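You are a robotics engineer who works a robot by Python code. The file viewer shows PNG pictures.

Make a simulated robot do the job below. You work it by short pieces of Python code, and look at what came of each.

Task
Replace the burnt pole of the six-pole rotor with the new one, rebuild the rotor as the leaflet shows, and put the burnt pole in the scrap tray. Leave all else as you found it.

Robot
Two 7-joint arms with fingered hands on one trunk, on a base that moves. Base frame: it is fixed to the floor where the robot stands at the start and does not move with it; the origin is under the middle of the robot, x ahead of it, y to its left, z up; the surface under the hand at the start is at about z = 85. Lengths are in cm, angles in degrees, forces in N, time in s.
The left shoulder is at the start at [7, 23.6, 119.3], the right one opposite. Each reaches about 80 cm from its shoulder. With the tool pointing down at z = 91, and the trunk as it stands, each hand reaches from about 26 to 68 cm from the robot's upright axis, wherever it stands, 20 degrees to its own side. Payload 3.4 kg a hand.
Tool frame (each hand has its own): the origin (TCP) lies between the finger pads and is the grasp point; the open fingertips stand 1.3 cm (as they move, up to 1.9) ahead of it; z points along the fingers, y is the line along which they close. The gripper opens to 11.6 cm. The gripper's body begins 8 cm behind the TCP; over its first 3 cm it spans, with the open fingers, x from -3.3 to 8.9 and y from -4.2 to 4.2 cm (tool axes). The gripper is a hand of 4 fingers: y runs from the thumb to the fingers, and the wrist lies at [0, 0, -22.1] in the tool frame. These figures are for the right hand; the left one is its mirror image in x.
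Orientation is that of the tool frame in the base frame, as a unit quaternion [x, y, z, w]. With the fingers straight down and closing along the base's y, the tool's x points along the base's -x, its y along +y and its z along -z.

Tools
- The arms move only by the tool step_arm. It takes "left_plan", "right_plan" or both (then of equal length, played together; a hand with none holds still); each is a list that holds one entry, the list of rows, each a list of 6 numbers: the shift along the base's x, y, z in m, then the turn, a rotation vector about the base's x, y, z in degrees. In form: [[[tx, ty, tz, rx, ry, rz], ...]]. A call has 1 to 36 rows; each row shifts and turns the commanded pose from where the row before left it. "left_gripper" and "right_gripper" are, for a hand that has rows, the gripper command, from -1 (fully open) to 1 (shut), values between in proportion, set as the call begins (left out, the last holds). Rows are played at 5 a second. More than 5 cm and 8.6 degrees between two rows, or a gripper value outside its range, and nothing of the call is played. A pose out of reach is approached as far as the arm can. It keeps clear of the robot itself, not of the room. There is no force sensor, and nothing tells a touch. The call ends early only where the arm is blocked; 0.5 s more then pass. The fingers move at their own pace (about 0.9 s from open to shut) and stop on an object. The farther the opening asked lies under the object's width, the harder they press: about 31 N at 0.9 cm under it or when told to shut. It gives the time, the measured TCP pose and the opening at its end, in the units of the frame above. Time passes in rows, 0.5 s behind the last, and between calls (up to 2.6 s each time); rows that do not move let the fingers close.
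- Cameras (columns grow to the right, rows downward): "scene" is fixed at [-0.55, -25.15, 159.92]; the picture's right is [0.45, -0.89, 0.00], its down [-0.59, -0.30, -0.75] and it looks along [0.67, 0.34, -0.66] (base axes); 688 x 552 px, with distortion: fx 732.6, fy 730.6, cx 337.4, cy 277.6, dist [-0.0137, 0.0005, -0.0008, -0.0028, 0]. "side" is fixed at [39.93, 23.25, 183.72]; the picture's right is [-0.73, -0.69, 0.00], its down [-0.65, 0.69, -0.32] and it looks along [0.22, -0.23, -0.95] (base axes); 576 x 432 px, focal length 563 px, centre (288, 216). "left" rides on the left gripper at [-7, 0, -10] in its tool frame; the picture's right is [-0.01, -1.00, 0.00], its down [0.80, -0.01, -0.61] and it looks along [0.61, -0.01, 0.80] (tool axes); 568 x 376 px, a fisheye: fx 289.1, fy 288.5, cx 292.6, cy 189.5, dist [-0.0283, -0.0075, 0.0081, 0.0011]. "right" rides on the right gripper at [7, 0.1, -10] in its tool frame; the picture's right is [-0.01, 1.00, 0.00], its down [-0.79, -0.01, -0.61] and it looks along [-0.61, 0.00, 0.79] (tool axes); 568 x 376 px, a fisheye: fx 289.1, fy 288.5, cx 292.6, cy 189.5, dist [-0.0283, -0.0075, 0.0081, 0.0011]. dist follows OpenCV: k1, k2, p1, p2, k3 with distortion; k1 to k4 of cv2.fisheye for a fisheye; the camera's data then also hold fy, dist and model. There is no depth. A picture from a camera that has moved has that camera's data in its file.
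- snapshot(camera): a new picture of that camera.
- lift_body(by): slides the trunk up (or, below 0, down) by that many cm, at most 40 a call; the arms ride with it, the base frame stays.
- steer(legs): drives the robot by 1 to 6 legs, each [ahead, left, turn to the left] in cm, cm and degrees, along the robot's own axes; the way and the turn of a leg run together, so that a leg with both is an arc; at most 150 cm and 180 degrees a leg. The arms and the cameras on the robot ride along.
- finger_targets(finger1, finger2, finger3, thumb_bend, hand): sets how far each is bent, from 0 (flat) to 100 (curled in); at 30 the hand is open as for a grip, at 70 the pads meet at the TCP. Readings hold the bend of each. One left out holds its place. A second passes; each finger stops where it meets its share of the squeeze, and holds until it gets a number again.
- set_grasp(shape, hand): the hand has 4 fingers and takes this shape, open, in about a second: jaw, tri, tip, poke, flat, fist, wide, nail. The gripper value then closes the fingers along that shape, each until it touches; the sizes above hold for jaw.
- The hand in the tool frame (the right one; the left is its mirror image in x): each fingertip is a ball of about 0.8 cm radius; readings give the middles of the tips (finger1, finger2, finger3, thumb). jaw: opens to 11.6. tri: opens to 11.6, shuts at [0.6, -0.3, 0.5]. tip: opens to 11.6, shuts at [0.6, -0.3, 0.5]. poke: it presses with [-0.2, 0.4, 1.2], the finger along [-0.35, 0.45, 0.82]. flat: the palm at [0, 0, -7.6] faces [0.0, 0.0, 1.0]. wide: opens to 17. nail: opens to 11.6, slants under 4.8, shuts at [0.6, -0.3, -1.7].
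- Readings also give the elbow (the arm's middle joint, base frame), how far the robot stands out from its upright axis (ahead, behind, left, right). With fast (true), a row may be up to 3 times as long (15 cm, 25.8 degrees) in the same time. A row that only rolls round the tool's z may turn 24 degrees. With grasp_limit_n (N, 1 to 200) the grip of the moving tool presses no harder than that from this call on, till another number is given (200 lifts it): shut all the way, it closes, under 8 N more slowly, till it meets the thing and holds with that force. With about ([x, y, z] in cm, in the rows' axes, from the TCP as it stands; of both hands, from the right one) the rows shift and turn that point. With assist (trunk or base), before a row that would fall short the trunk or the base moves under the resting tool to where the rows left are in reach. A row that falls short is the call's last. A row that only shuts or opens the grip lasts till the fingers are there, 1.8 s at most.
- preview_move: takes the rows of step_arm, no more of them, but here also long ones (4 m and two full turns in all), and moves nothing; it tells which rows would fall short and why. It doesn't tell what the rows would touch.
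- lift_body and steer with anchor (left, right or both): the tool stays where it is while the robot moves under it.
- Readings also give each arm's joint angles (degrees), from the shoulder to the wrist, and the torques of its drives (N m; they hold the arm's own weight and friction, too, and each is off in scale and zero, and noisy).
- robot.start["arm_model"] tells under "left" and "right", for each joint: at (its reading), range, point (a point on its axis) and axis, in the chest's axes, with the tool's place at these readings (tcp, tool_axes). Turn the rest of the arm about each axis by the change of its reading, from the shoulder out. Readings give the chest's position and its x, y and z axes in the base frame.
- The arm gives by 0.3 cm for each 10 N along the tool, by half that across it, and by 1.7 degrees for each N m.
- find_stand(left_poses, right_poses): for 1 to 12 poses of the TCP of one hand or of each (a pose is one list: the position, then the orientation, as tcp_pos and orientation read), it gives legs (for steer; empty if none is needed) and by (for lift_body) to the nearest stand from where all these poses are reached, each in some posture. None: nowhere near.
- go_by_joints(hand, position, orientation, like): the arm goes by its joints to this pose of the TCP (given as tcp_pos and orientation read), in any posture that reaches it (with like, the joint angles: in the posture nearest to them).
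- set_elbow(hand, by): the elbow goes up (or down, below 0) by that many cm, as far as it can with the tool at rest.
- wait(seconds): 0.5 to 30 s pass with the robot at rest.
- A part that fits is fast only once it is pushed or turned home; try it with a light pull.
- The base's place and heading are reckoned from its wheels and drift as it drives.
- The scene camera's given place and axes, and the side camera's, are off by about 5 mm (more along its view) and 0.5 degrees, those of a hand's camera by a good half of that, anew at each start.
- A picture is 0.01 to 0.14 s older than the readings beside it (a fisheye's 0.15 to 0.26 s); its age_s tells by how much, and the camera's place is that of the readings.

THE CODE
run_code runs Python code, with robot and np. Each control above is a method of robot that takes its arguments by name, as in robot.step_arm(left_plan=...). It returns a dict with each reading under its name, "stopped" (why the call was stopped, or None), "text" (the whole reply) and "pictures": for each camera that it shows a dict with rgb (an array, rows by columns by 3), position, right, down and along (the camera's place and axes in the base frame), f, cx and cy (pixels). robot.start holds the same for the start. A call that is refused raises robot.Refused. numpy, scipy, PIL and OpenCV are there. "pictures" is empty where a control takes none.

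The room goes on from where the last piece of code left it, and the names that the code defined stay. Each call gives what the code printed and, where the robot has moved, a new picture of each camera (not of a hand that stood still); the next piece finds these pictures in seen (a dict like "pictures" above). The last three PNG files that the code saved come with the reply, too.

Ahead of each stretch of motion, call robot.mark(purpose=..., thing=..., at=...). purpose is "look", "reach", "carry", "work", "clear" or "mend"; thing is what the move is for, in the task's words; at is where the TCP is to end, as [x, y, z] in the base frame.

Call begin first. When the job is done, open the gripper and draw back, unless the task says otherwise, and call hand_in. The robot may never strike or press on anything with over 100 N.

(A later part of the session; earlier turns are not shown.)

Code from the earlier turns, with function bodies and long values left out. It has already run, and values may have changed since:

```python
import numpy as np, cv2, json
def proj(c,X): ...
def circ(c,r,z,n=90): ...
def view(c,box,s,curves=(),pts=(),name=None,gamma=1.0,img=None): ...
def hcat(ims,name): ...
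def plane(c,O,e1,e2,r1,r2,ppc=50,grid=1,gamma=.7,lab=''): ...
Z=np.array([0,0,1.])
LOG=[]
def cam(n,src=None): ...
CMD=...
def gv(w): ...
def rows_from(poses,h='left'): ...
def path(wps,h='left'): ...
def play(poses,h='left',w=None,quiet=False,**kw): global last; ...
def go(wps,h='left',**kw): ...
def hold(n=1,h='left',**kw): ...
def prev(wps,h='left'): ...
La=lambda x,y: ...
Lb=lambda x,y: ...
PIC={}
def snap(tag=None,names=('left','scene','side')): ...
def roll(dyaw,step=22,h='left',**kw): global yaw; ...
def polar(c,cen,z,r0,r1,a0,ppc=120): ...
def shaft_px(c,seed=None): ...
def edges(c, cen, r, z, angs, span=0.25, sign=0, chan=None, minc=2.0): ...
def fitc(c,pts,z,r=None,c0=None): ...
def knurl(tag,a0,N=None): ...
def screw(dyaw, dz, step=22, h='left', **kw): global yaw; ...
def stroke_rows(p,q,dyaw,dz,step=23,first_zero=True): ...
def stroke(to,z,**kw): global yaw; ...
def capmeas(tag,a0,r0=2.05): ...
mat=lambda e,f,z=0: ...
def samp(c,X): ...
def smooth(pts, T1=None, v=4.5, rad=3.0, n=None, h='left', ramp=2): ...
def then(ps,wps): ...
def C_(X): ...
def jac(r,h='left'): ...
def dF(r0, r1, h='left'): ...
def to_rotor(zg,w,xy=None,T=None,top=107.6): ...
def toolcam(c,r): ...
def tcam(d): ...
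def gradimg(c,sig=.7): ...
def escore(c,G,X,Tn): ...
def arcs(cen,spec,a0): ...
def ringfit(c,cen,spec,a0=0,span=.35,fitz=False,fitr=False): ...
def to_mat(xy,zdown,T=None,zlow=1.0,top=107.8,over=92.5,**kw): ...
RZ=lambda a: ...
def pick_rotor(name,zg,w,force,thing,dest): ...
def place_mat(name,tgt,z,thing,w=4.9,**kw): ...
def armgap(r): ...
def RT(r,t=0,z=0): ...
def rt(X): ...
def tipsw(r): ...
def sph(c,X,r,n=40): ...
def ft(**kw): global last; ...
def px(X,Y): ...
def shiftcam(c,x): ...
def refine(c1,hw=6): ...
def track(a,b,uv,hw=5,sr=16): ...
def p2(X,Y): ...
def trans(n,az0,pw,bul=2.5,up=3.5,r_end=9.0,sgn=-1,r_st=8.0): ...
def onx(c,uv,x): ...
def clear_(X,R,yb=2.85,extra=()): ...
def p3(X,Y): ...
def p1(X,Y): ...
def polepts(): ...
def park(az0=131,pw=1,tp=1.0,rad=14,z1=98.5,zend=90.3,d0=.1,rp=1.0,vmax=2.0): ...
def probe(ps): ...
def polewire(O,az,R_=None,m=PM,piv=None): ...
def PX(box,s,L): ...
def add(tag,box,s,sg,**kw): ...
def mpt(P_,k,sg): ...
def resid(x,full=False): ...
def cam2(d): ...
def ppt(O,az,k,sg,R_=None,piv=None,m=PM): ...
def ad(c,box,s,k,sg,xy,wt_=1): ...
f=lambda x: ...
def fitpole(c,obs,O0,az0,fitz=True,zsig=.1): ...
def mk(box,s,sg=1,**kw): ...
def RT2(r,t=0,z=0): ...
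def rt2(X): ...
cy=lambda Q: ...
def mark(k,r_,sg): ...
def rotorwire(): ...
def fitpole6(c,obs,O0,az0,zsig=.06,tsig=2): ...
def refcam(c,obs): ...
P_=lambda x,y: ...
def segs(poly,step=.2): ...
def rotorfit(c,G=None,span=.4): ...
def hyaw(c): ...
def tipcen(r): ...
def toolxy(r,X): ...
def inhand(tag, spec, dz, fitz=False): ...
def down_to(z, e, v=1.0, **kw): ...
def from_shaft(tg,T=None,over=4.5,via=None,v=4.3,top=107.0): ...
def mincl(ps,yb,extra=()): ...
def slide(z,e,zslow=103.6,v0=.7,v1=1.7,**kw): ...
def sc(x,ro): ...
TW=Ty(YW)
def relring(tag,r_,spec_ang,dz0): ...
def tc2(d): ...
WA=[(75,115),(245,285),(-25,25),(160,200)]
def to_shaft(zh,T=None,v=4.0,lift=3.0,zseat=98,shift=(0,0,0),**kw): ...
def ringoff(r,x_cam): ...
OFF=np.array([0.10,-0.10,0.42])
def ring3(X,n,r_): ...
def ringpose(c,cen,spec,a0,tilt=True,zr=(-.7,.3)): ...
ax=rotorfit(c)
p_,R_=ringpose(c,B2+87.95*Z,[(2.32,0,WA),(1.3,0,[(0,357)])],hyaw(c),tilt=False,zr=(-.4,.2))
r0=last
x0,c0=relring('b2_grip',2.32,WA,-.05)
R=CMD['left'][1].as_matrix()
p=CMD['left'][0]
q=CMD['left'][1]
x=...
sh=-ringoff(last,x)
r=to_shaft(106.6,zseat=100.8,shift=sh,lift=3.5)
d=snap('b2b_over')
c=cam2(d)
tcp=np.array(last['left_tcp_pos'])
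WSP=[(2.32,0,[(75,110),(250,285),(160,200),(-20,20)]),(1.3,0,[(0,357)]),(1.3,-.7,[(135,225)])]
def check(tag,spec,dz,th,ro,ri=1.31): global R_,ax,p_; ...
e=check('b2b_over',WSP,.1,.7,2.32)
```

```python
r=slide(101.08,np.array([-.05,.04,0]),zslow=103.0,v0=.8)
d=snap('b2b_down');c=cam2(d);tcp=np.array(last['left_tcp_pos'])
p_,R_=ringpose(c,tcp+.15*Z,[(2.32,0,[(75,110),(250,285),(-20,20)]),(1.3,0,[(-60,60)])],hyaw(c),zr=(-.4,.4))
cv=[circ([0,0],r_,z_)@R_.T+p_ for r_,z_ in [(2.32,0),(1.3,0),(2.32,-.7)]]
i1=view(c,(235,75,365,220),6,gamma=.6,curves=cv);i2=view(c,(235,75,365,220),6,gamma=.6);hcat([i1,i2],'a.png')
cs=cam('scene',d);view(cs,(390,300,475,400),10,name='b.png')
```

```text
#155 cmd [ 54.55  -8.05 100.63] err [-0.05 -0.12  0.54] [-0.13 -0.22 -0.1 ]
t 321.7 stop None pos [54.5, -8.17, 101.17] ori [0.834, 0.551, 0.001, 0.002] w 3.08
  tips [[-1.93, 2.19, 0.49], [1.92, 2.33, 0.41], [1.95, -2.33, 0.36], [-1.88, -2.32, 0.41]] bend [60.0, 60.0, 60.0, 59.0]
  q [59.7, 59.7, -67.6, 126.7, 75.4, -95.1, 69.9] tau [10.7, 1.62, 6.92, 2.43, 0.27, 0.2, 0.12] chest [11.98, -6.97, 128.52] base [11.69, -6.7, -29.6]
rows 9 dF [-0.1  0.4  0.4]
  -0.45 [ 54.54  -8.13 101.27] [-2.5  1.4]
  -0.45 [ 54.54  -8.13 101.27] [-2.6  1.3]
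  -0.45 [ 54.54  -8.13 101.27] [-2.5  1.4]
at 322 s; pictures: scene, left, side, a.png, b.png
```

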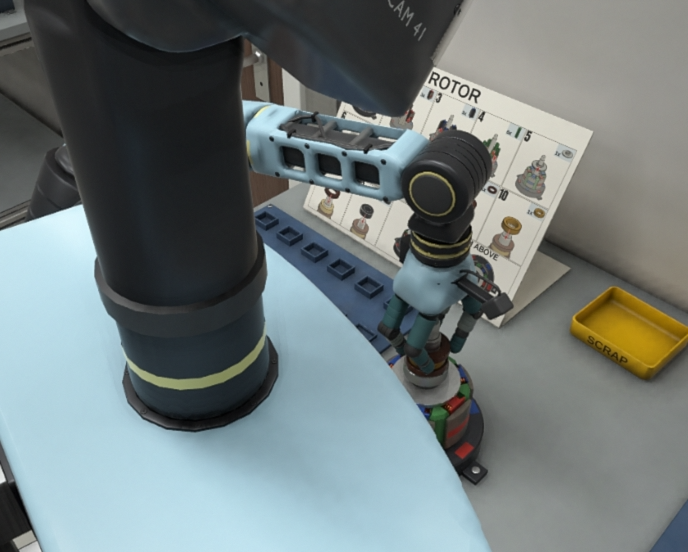

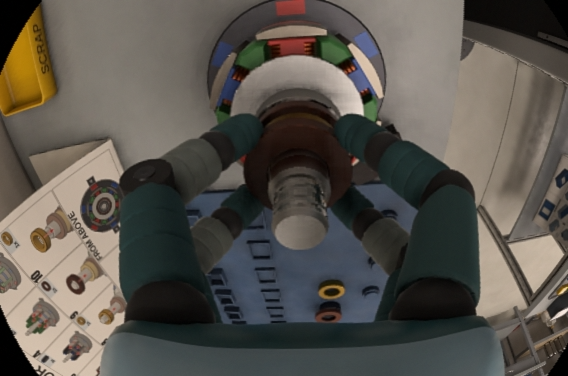

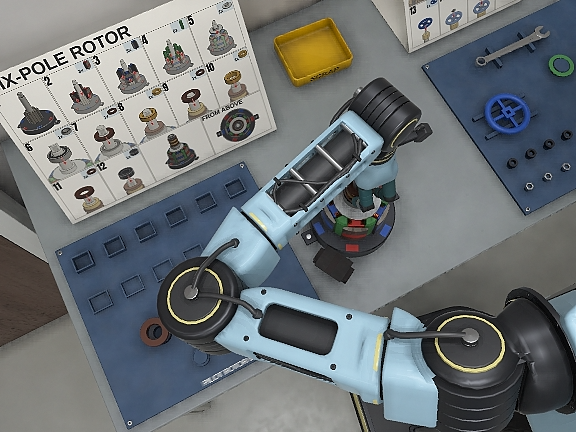

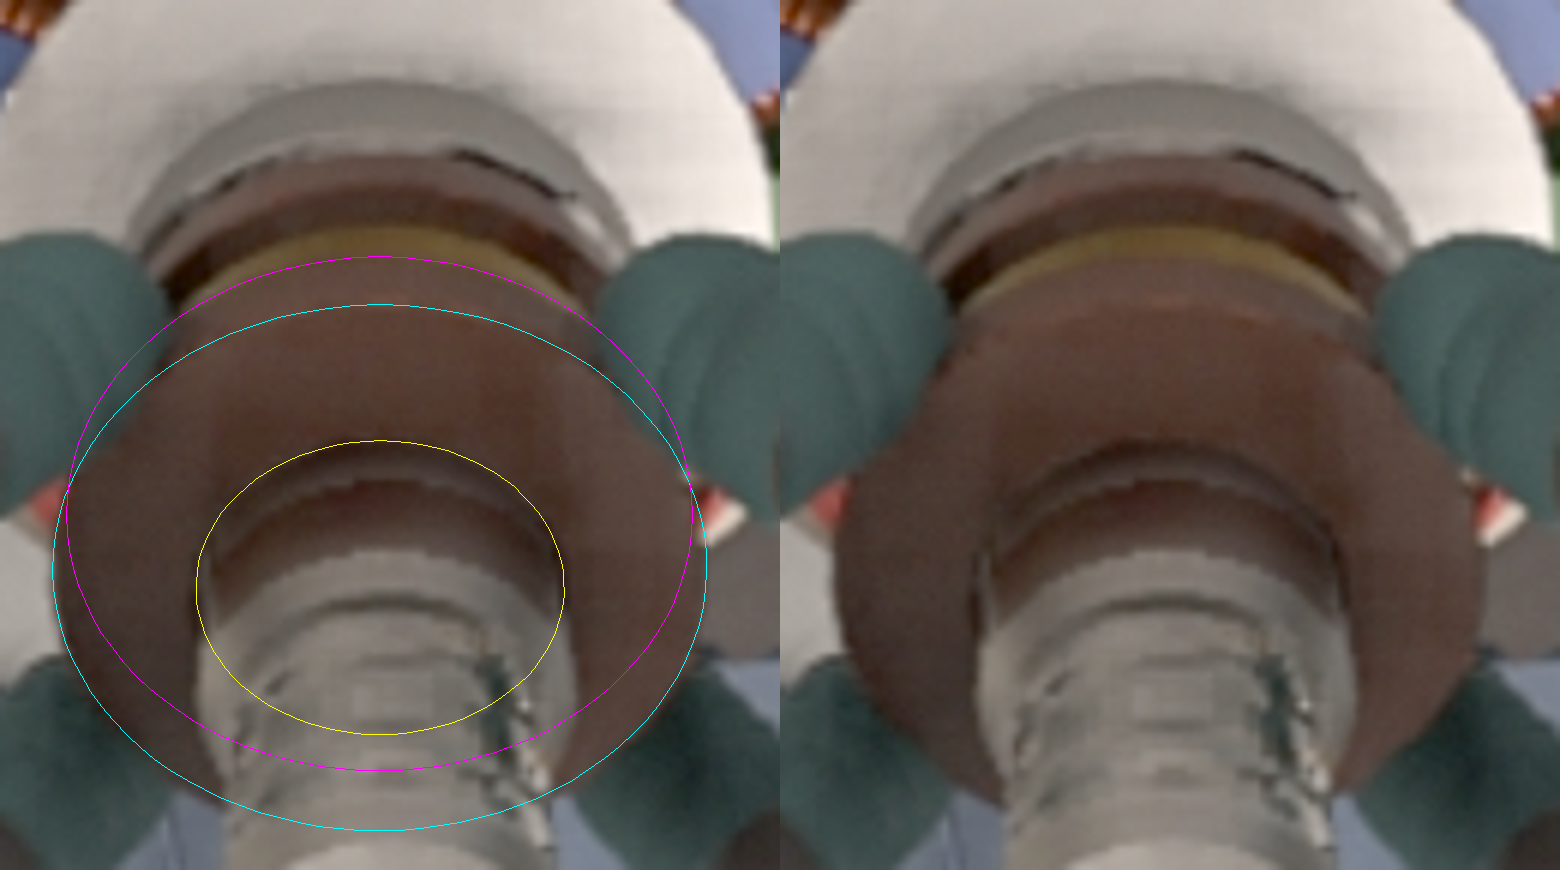

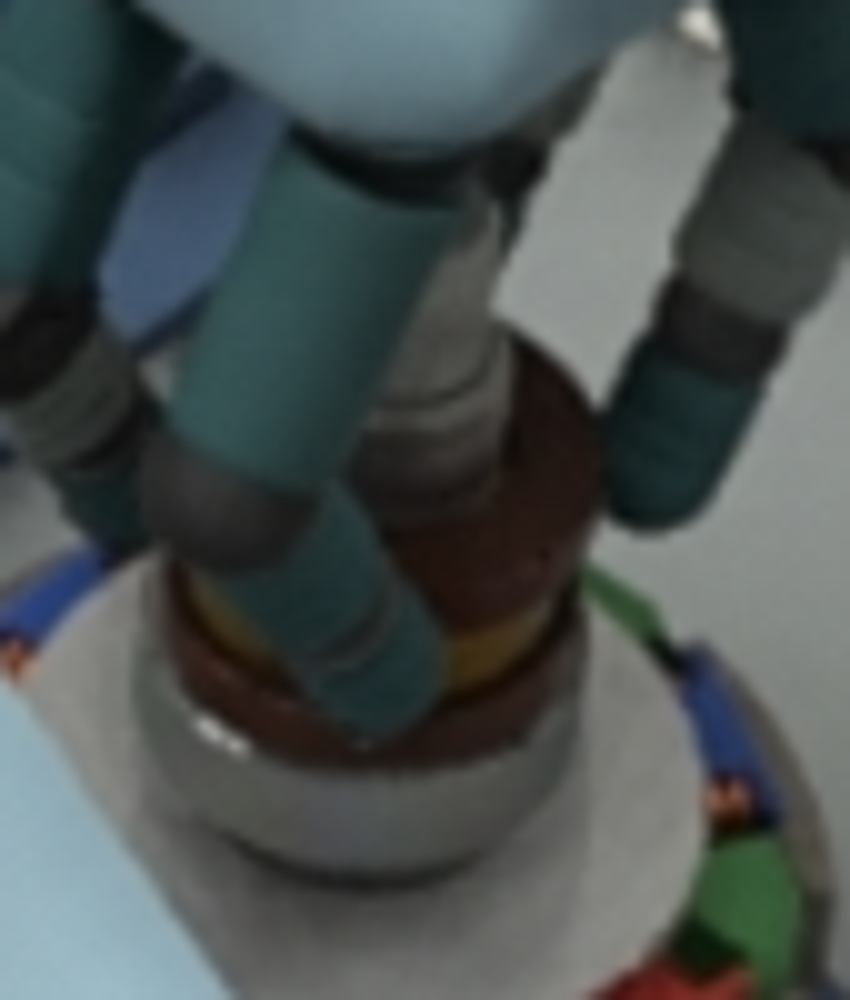

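```python
S2=np.array([61.6,24.1,0])
robot.mark(purpose='clear',thing='second washer',at=[54.49,-8.09,101.1])
r=hold(1,w=4.0)
OFF[:]=[0.0,-0.03,0.42]
ps=from_shaft(S2+89.2*Z,T=TW,over=3.0)
print(len(ps),mincl(ps,2.8))
t=robot.preview_move(left_plan=[rows_from(ps+[(ps[-1][0]-2.0*Z,ps[-1][1])],'left')])['text'];print(t);assert t.startswith('every')
robot.mark(purpose='reach',thing='second brass spacer',at=[61.6,24.1,87.35])
r=play(ps)
d=snap('s2b_hover');c=cam2(d);tcp=np.array(last['left_tcp_pos'])
p_,R_=ringpose(c,S2+87.1*Z,[(2.05,0,WA),(1.31,0,[(0,357)]),(1.31,-1.19,[(135,225)]),(2.05,-1.19,[(-40,40)])],hyaw(c),tilt=False,zr=(-.3,.3))
print('tcp',tcp,'off',tcp-CMD['left'][0])
view(c,(195,40,405,260),4.6,gamma=.7,name='a.png',curves=[circ(p_,2.05,p_[2]),circ(p_,1.3,p_[2]),circ(p_,2.05,p_[2]-1.19),circ(p_,1.31,p_[2]-1.19)])
cs=cam('scene',d);view(cs,(390,300,475,400),10,name='b.png')
```

```text
#156 cmd [ 54.55  -8.05 100.63] err [-0.05 -0.12  0.54] [-0.13 -0.22 -0.1 ]
t 322.8 stop None pos [54.5, -8.17, 101.17] ori [0.834, 0.551, 0.001, 0.002] w 3.94
  tips [[-1.93, 2.78, 0.58], [1.88, 2.74, 0.49], [1.98, -2.69, 0.57], [-1.9, -2.71, 0.37]] bend [56.0, 57.0, 57.0, 56.0]
  q [59.7, 59.7, -67.6, 126.8, 75.3, -95.1, 69.9] tau [11.89, 1.69, 7.55, 2.55, 0.36, 0.15, 0.11] chest [11.98, -6.96, 128.53] base [11.69, -6.7, -29.6]
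13 {'shaft': [1.2, 1.2, 1.1, 2.9, 6.1, 6.8, 7.4, 9.6, 12.6, 16.1, 19.5, 21.0, 21.2], 'body': [5.3, 8.1, 10.4, 9.7, 8.6, 8.4, 10.0, 12.6, 13.1, 14.5, 16.4, 17.1, 17.0]}
every row is in reach
left fingertips at the last pose, as now bent (base frame): [[63.4, 21.2, 86.7], [64.9, 24.7, 86.7], [59.8, 26.9, 86.7], [58.4, 23.4, 86.8]]
#157 cmd [61.6  24.13 88.78] err [0.06 0.07 0.5 ] [-0.25 -0.03 -0.1 ]
t 325.9 stop None pos [61.66, 24.2, 89.28] ori [0.834, 0.551, -0.001, 0.002] w 3.97
  tips [[-1.93, 2.78, 0.58], [1.88, 2.74, 0.49], [1.84, -2.76, 0.49], [-1.81, -2.68, 0.42]] bend [56.0, 56.0, 57.0, 56.0]
  q [47.1, 103.9, -86.6, 107.8, 87.8, -50.1, 11.5] tau [3.69, 4.74, 5.97, 0.56, 0.31, 0.25, 0.24] chest [12.01, -6.81, 128.26] base [11.69, -6.7, -29.6]
  -0.64 [61.56 24.04 86.96] [11.9  5.9]
  -0.64 [61.56 24.04 86.96] [-21.2  17.1]
  -0.64 [61.56 24.04 86.96] [-6.   1.2]
tcp [61.66 24.2  89.28] off [0.06 0.07 0.5 ]
at 326 s; pictures: scene, left, side, a.png, b.png
```

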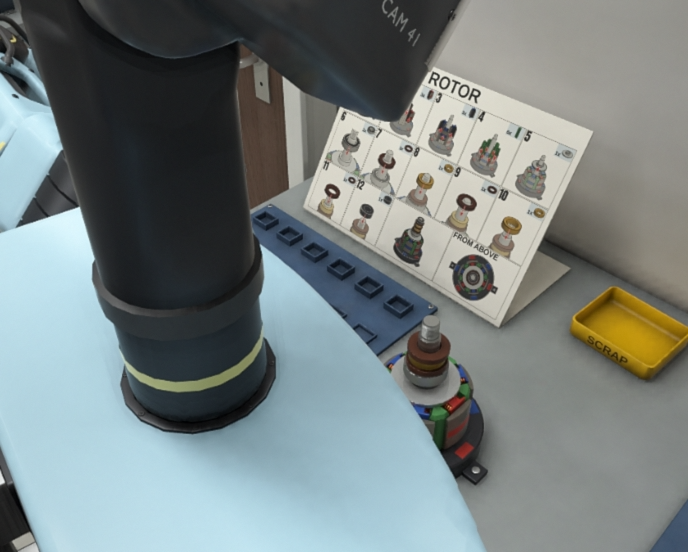

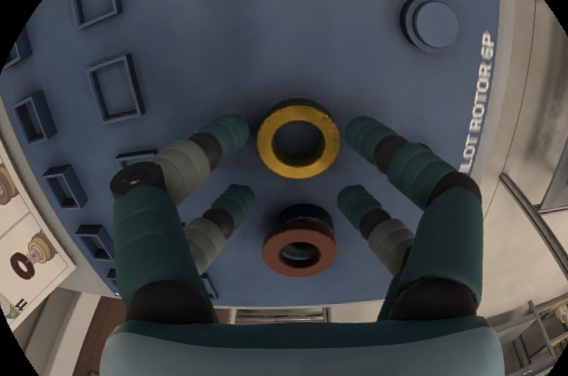

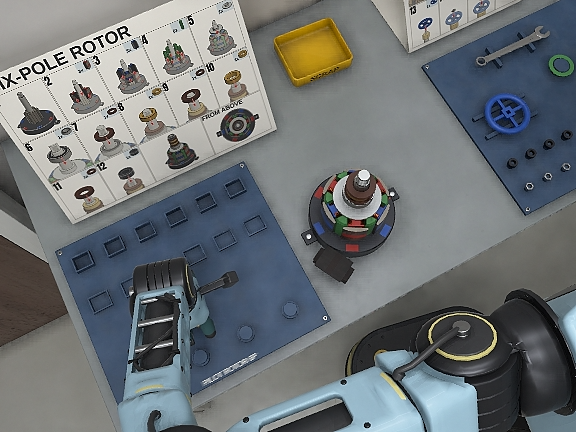

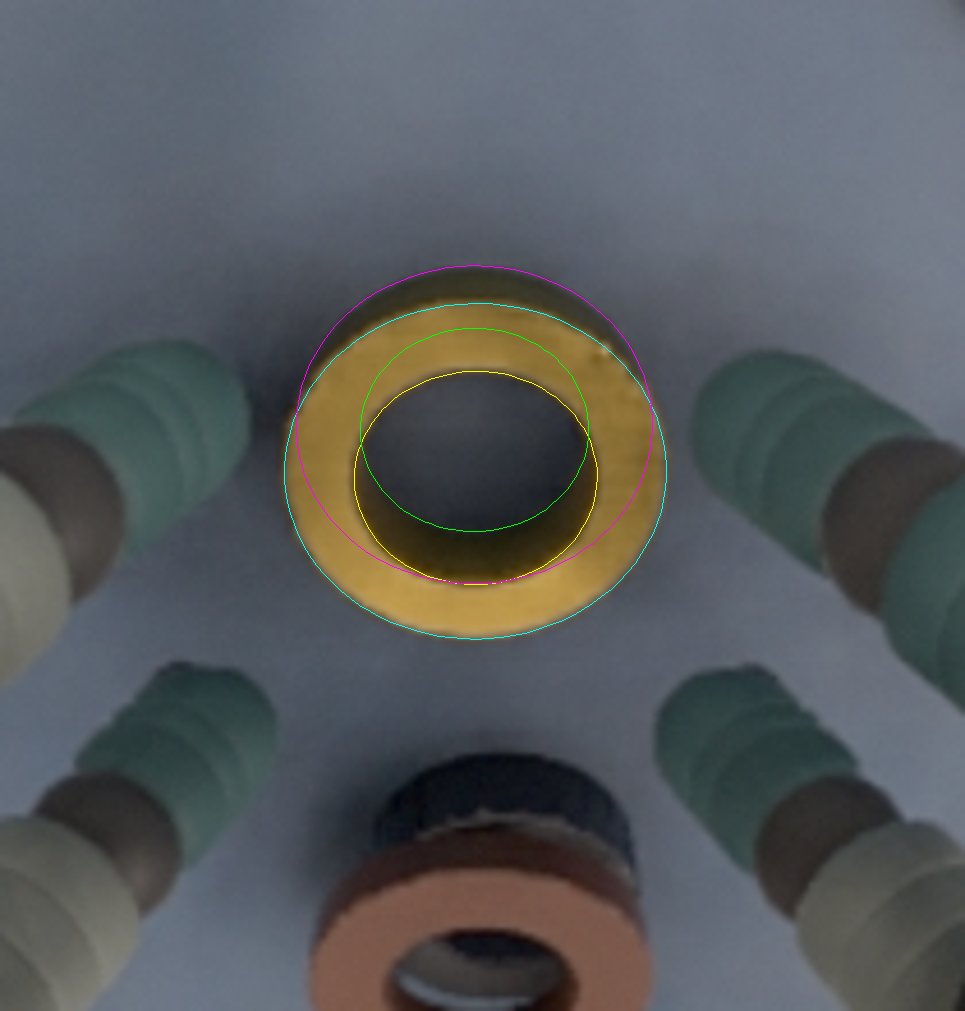

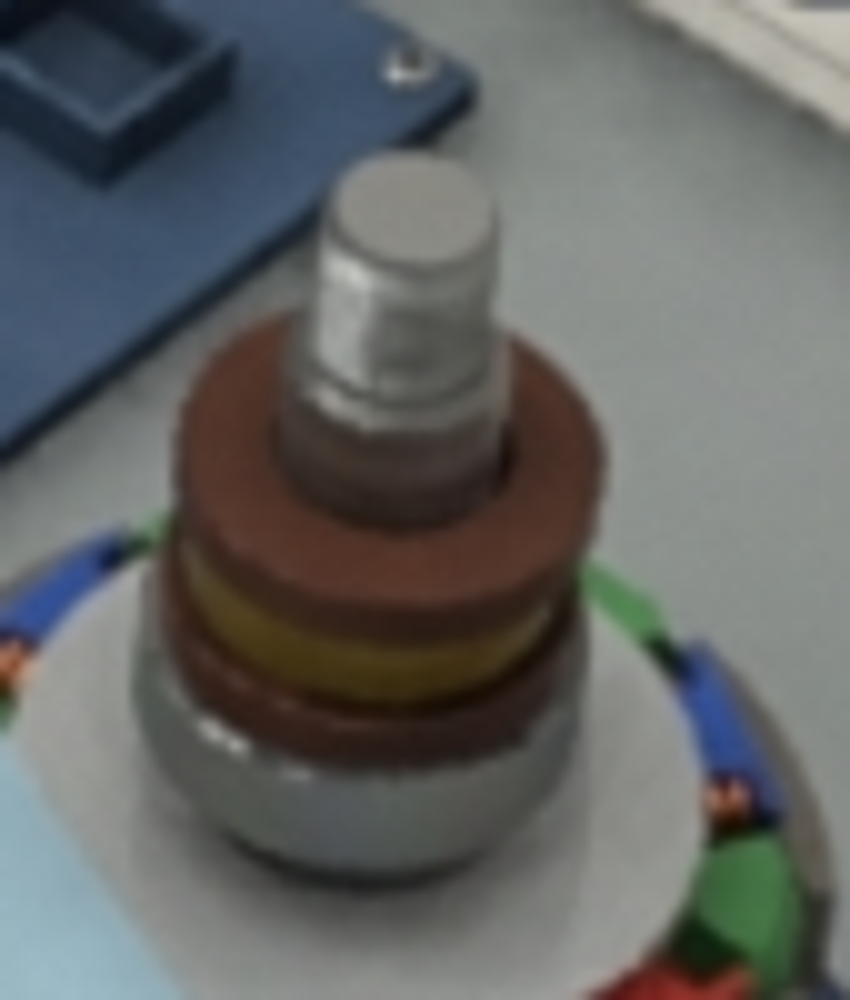

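```python
e=(p_-tcp)*[1,1,0]*.6
r0=last;p=CMD['left'][0];q=CMD['left'][1]
r=play([(p+e-2.03*t*Z,q) for t in (.3,.75,1.)]);print('dF',dF(r0,r))
d=snap('s2b_pre');x,c=relring('s2b_pre',2.05,WA,-.25);print('rel',x.round(2))
if -.4<x[2]<.14 and np.hypot(x[0],x[1])<.35:
    r=hold(1,w=0,grasp_limit_n=10)
    print(tipcen(r).round(2))
    d=snap('s2b_grip');x,c=relring('s2b_grip',2.05,WA,-.25);print('rel',x.round(2))
view(c,(195,60,405,260),4.6,gamma=.7,name='a.png',curves=[circ(x,2.05,x[2]),circ(x,1.31,x[2])])
```

```text
#158 cmd [61.54 24.03 86.75] err [-0.05  0.11  0.46] [-0.19 -0.13 -0.1 ]
t 327.0 stop None pos [61.49, 24.14, 87.21] ori [0.834, 0.551, 0.0, 0.002] w 3.97
  tips [[-1.93, 2.78, 0.58], [1.88, 2.74, 0.49], [1.84, -2.76, 0.49], [-1.81, -2.68, 0.42]] bend [56.0, 56.0, 57.0, 56.0]
  q [45.6, 101.3, -88.2, 105.9, 86.3, -47.2, 12.7] tau [4.44, 4.91, 5.61, 0.08, 0.44, 0.09, 0.1] chest [12.02, -6.81, 128.26] base [11.69, -6.7, -29.6]
dF [-0.6  0.2  1.1]
rel [ 0.04 -0.01 -0.12]
#159 cmd [61.54 24.03 86.75] err [-0.08  0.1   0.47] [-0.19 -0.13 -0.1 ]
t 329.3 stop None pos [61.46, 24.13, 87.22] ori [0.834, 0.551, 0.0, 0.002] w 2.31
  tips [[-1.92, 2.0, 0.39], [1.84, 1.93, 0.4], [1.93, -1.85, 0.44], [-1.88, -1.84, 0.4]] bend [62.0, 63.0, 63.0, 62.0]
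  q [45.6, 101.3, -88.1, 106.0, 86.2, -47.2, 12.8] tau [4.88, 5.47, 6.42, 0.1, 0.4, 0.1, 0.01] chest [12.02, -6.8, 128.26] base [11.69, -6.7, -29.6]
[-0.02  0.06  2.69]
rel [ 0.06  0.01 -0.01]
at 329 s; pictures: scene, left, side, a.png
```

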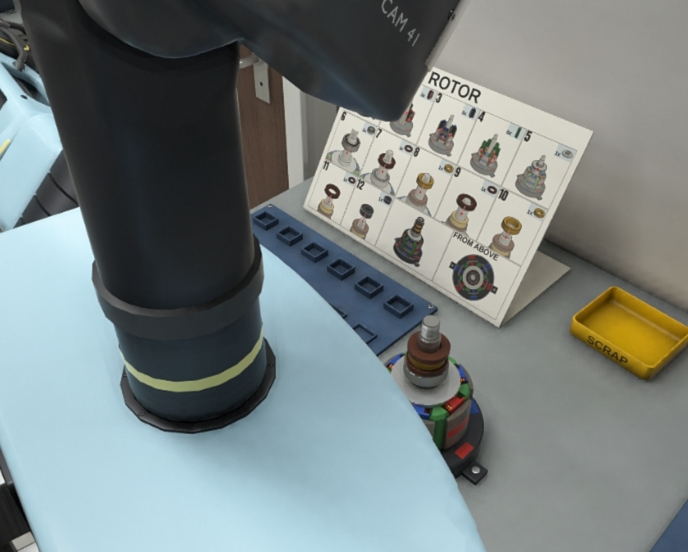

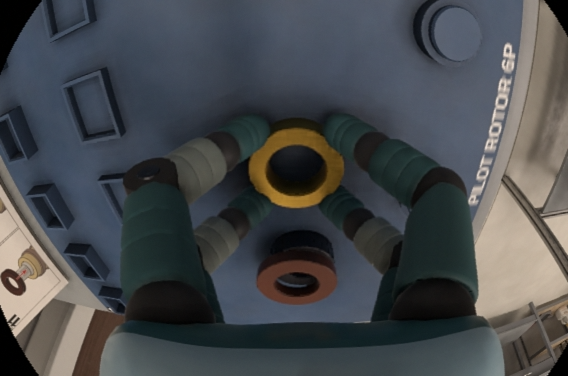

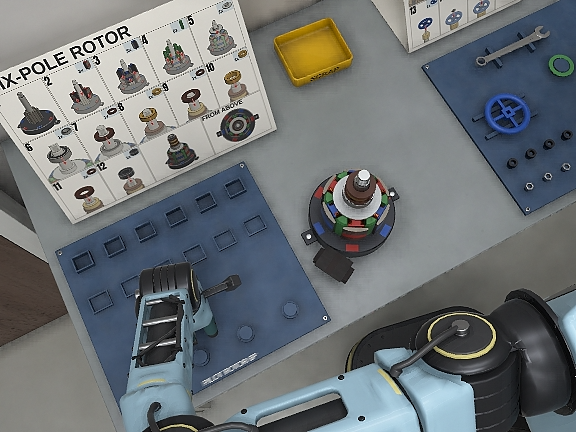

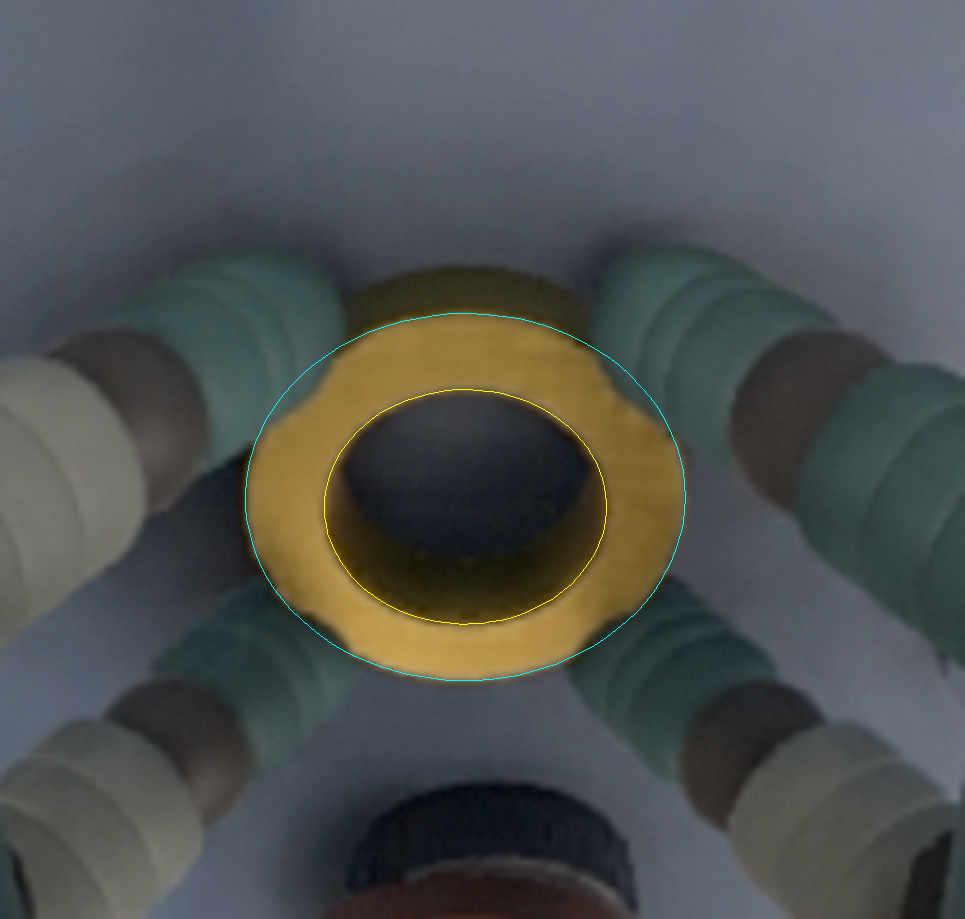

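```python
robot.mark(purpose='carry',thing='second brass spacer',at=[54.49,-8.09,102.5])
sh=-ringoff(last,x);print(sh)
OFF[:]=[-0.04,-0.08,0.38]
r=to_shaft(106.8,zseat=102.2,shift=sh,lift=3.8)
d=snap('s2b_over')
BSP=[(2.05,0,[(75,110),(250,285),(160,200)]),(1.31,0,[(0,357)]),(1.31,-1.19,[(135,225)]),(2.05,-1.19,[(-20,20)])]
e=check('s2b_over',BSP,-.1,1.19,2.05)
```

```text
[-0.00744812  0.05199905 -0.        ]
#160 cmd [ 54.52  -7.96 106.42] err [ 0.05 -0.04  0.49] [-0.1  -0.06 -0.16]
t 334.0 stop None pos [54.57, -8.0, 106.91] ori [0.835, 0.551, 0.0, 0.001] w 2.2
  tips [[-1.87, 1.96, 0.46], [1.9, 1.74, 0.41], [1.93, -1.85, 0.44], [-1.88, -1.84, 0.4]] bend [63.0, 63.0, 64.0, 63.0]
  q [67.9, 60.0, -64.3, 127.7, 84.9, -101.3, 71.3] tau [12.1, 0.51, 7.63, 1.46, 0.49, 0.01, 0.09] chest [12.05, -7.02, 127.98] base [11.69, -6.7, -29.6]
  -0.51 [ 54.88  -7.82 106.6 ] [ 3.4 -0.6]
  -0.51 [ 54.88  -7.82 106.6 ] [ 3.4 -0.6]
  -0.51 [ 54.88  -7.82 106.6 ] [ 3.4 -0.6]
ax [54.67 -8.01  0.  ] bottom centre [ 54.89  -7.75 105.41] tcp [ 54.57  -8.   106.91] top dz -0.31 tips [-0.05  0.01  2.65]
e [-0.22 -0.27 -0.  ]
at 334 s; pictures: scene, left, side, a.png
```

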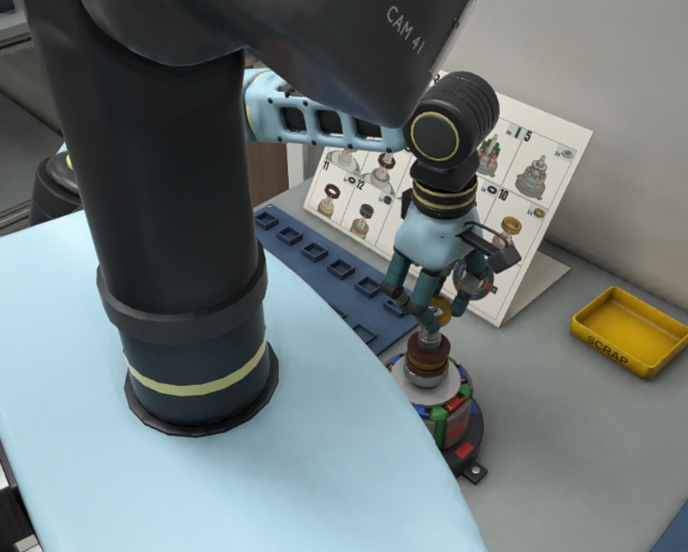

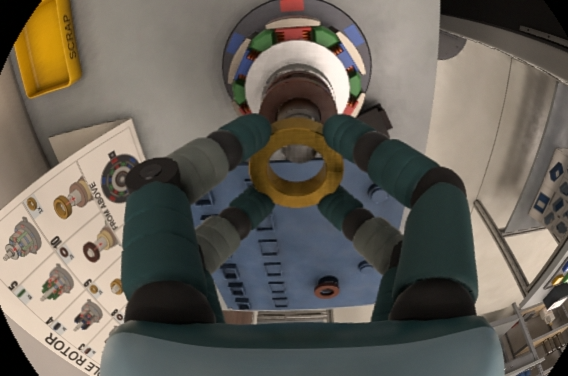

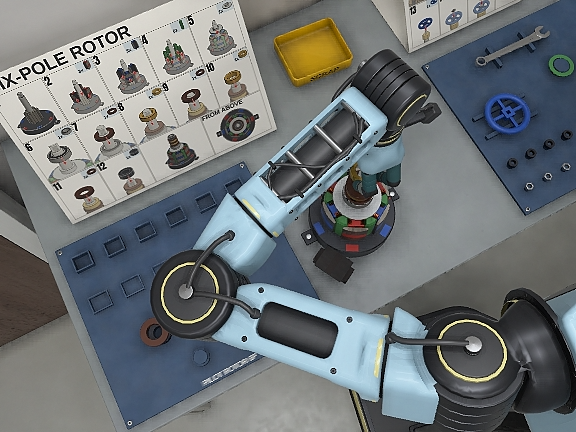

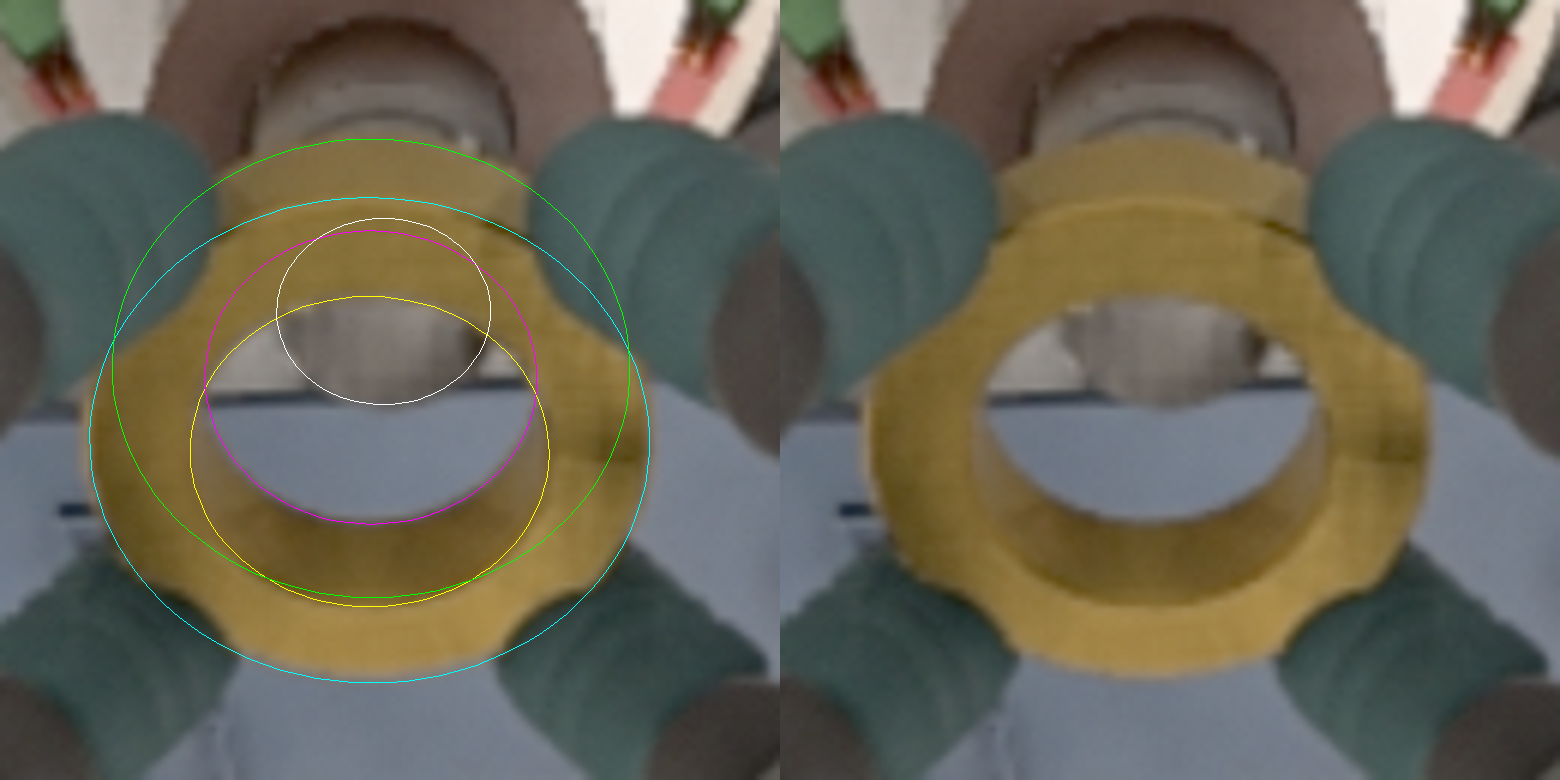

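```python
def toTC(d,X):
    c=cam2(d);t=tc2(d)
    Rc=np.array([c['right'],c['down'],c['along']]);Rt=np.array([t['right'],t['down'],t['along']])
    return (np.atleast_2d(X)-c['position'])@Rc.T@Rt+t['position']
def tc2w(v):
    R=CMD['left'][1].as_matrix();return (R@[-v[0],v[1],0])*[1,1,0]
for tag,r_,dz in [('s1b_over',2.05,-.25),('b2b_over',2.32,.1),('s2b_over',2.05,-.1)]:
    d=PIC[tag];c=cam2(d);a=rotorfit(c);A=toTC(d,[a+104.87*Z,a+103*Z,a+95*Z])
    t=tc2(d)
    print(tag,'axis in TC',A.round(2).tolist())
    for z in (dz-.2,dz,dz+.1):
        cc=ringfit(t,[0,0,z],[(r_,0,[(75,110),(250,285),(160,200)]),(1.31,0,[(0,357)])],0,span=.4)
        G=gradimg(t);print('   z',round(z,2),cc.round(2),'score',escore(t,G,*arcs(cc,[(r_,0,[(75,110),(250,285),(160,200)]),(1.31,0,[(0,357)])],0)).mean().round(3))
for tag in ['s2b_grip','s2b_over']:
    t=tc2(PIC[tag]);print(tag,ringfit(t,[0,0,-.05],[(2.05,0,[(75,110),(250,285),(160,200)]),(1.31,0,[(0,357)])],0,span=.4,fitr=True))
hcat([view(tc2(PIC[t]),(235,95,365,225),6,gamma=.6,curves=[circ([.06,.01],2.05,-.01),circ([.06,.01],1.31,-.01)]) for t in ['s2b_grip','s2b_over']],'a.png')
```

```text
s1b_over axis in TC [[-0.21, -0.11, -1.88], [-0.21, -0.11, -3.75], [-0.25, -0.12, -11.75]]
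   z -0.45 [-0.27 -0.14 -0.45] score 0.478
   z -0.25 [-0.14 -0.13 -0.25] score 0.495
   z -0.15 [-0.07 -0.11 -0.15] score 0.491
b2b_over axis in TC [[-0.06, -0.15, -1.85], [-0.07, -0.15, -3.72], [-0.1, -0.18, -11.72]]
   z -0.1 [-0.16 -0.09 -0.1 ] score 0.458
   z 0.1 [-0.04 -0.08  0.1 ] score 0.507
   z 0.2 [ 0.03 -0.08  0.2 ] score 0.513
s2b_over axis in TC [[0.16, -0.14, -1.99], [0.15, -0.15, -3.86], [0.12, -0.17, -11.86]]
   z -0.3 [-0.16 -0.02 -0.3 ] score 0.458
   z -0.1 [-0.01 -0.02 -0.1 ] score 0.474
   z 0.0 [ 0.06 -0.02  0.  ] score 0.47
s2b_grip (array([ 0.01049252, -0.00165237, -0.05      ]), [np.float64(2.06), np.float64(1.31)])
s2b_over (array([ 0.02091051, -0.0213689 , -0.05      ]), [np.float64(1.998), np.float64(1.323)])
at 334 s; pictures: a.png
```

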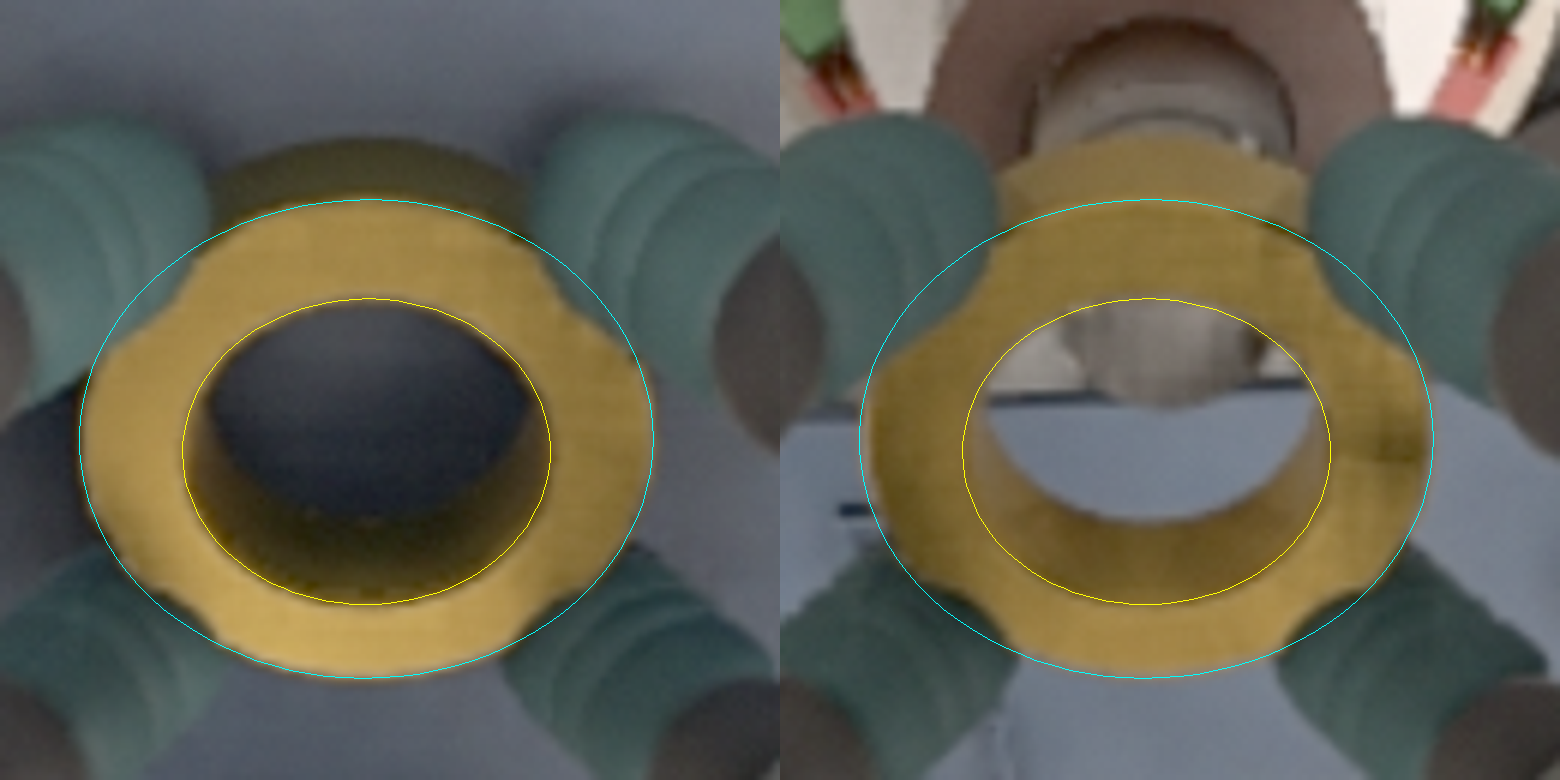

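```python
r=slide(102.56,tc2w([.15,-.12])*.85,zslow=103.6,v0=.7)
d=snap('s2b_down');c=cam2(d);tcp=np.array(last['left_tcp_pos'])
a=rotorfit(c);print(toTC(d,[a+104.87*Z,a+103*Z]).round(2))
t=tc2(d);print(ringfit(t,[0,0,-.1],[(2.05,0,[(75,110),(250,285),(-20,20)]),(1.31,0,[(-60,60)])],0,span=.3,fitz=True))
view(c,(235,75,365,220),6,gamma=.6,name='a.png')
cs=cam('scene',d);view(cs,(390,300,475,400),10,name='b.png')
```

```text
#161 cmd [ 54.38  -8.04 102.07] err [-0.02  0.02  0.56] [-0.25 -0.03 -0.16]
t 336.3 stop None pos [54.36, -8.02, 102.63] ori [0.835, 0.551, -0.001, 0.002] w 2.24
  tips [[-1.85, 1.83, 0.41], [1.9, 1.74, 0.41], [1.93, -1.85, 0.44], [-1.88, -1.84, 0.4]] bend [63.0, 63.0, 64.0, 63.0]
  q [63.1, 60.2, -67.6, 127.6, 78.5, -96.5, 70.7] tau [12.25, 1.19, 7.53, 2.84, 0.49, 0.26, 0.14] chest [12.07, -7.02, 127.98] base [11.69, -6.7, -29.6]
rows 8 dF [-0.3 -0.6  0.2]
[[-0.03 -0.01  2.35]
 [-0.04 -0.01  0.48]]
[-0.00981697 -0.0277285  -0.1900099 ]
at 336 s; pictures: scene, left, side, a.png, b.png
```

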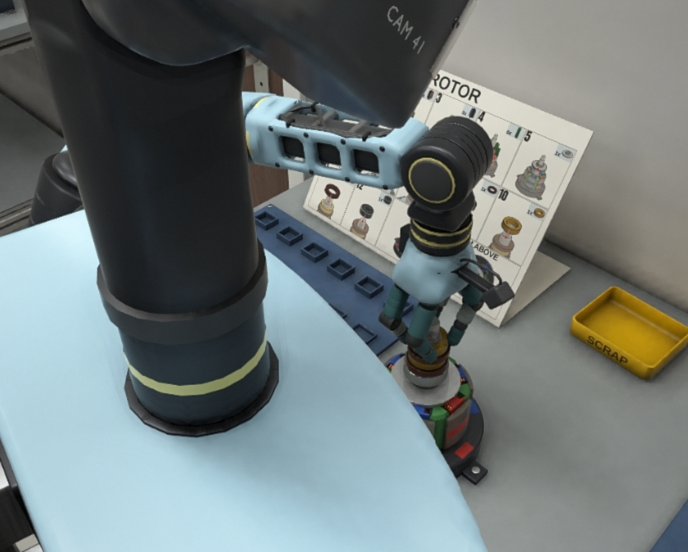

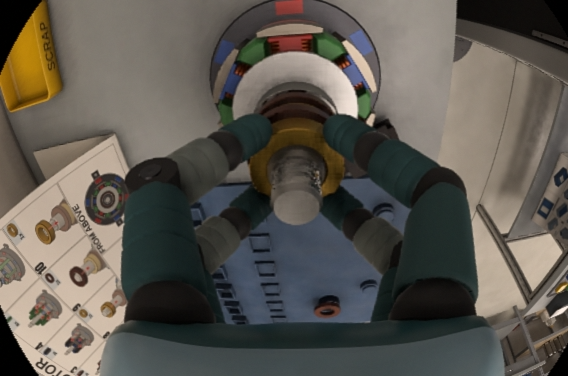

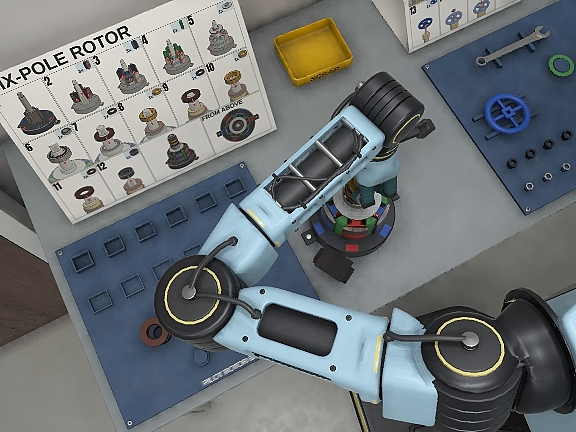

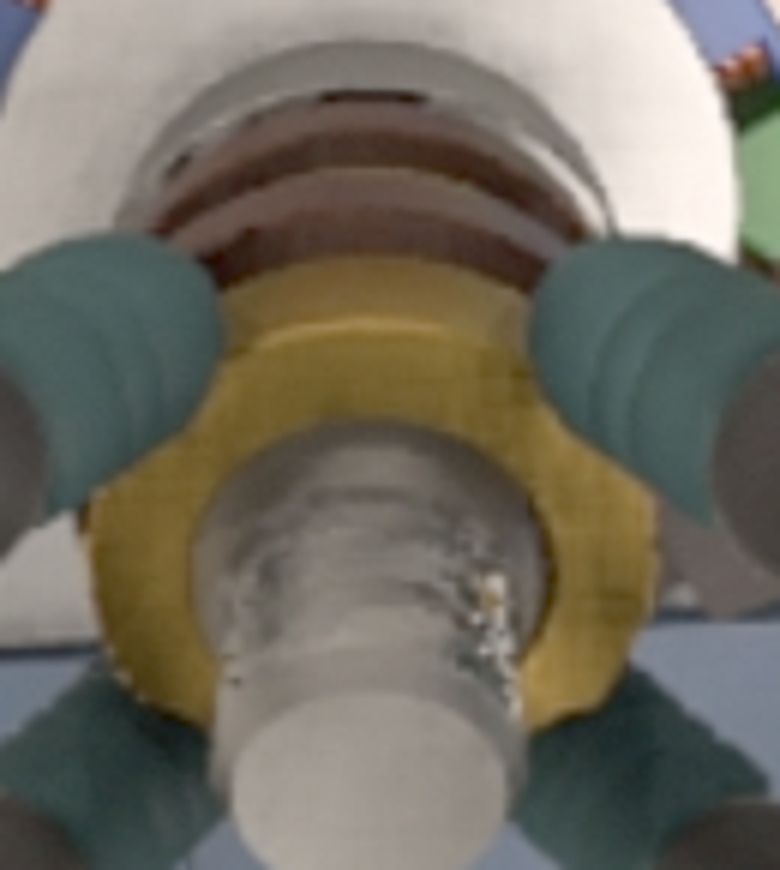

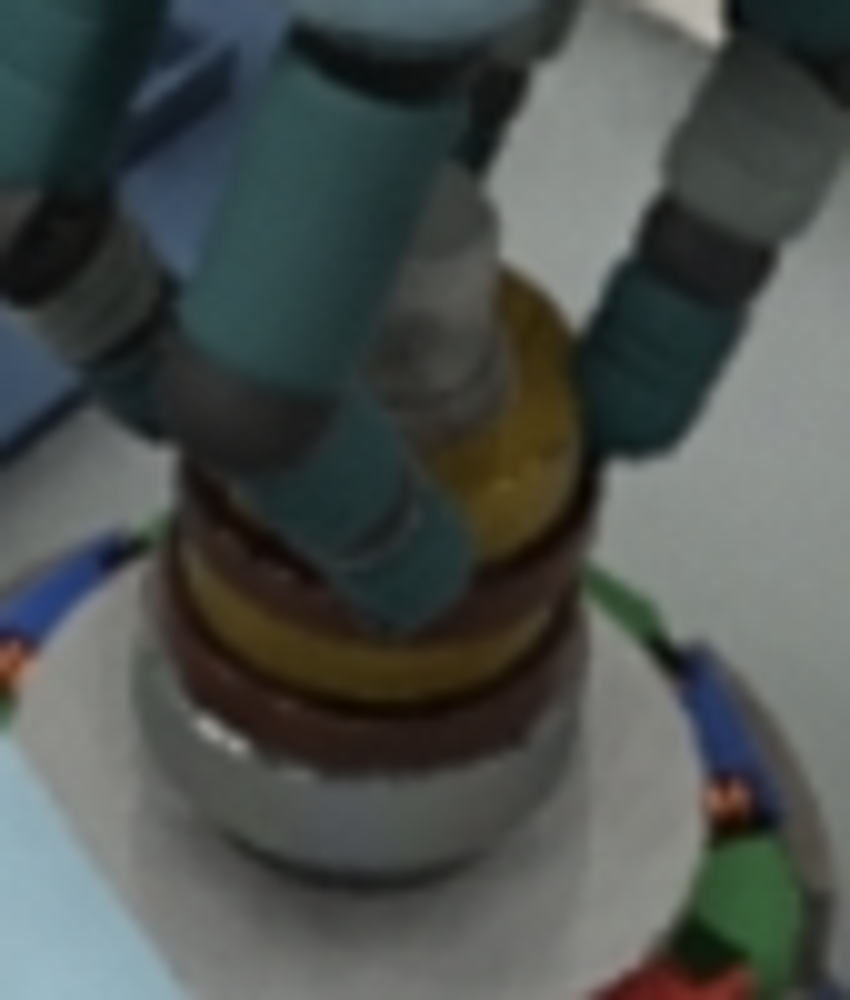

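```python
ims=[]
for tag in ['s2b_grip','b2b_hover','b3_rel']:
    c=cam2(PIC[tag]);a0=hyaw(c)
    pw,Rw=ringpose(c,np.array([64.2,30.67,87.85]),[(2.32,0,[(0,357)]),(1.3,0,[(0,357)])],a0,tilt=False,zr=(-.2,.2))
    pn=ringfit(c,[63.74,30.15,pw[2]-.7-1.27],[(1.87,0,[(-70,70)])],a0,span=.4)
    print(tag,pw.round(2),pn.round(2),(pw-pn).round(2))
    uv=proj(c,pw)[0];b=(int(uv[0]-60),int(uv[1]-70),int(uv[0]+60),int(uv[1]+55))
    ims.append(view(c,b,4.5,gamma=.55,curves=[circ(pw,2.32,pw[2]),circ(pw,1.3,pw[2]),circ(pn,1.87,pn[2]),circ(pn,1.06,pn[2]+1.27)]))
hcat(ims,'a.png')
d=snap('s2b_down2');cs=cam('side',d);plane(cs,[0,0,87.5],[1,0,0],[0,1,0],(59,69),(25,35),ppc=60).save('b.png')
```

```text
-0.60 [64.14 30.68 88.14] [6.7 2.5]
  -0.60 [64.14 30.68 88.14] [15.2 -9.3]
  -0.60 [64.14 30.68 88.14] [-24.   31.3]
s2b_grip [64.14 30.68 88.14] [63.59 30.1  86.17] [0.55 0.58 1.97]
  -0.63 [64.24 30.73 88.12] [-12.9  13.2]
  -0.63 [64.23 30.73 88.12] [ 6.4 -7.2]
  -0.63 [64.24 30.73 88.12] [-11.2  10.7]
b2b_hover [64.24 30.73 88.12] [63.69 30.17 86.15] [0.55 0.56 1.97]
  -0.49 [63.81 30.1  88.09] [ 4.7 -1.5]
  -0.49 [63.81 30.1  88.09] [ 0.6 -0.6]
  -0.49 [63.81 30.1  88.09] [ 4.5 -4.4]
b3_rel [63.81 30.1  88.09] [63.62 30.21 86.12] [ 0.2  -0.11  1.97]
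at 336 s; pictures: a.png, b.png
```

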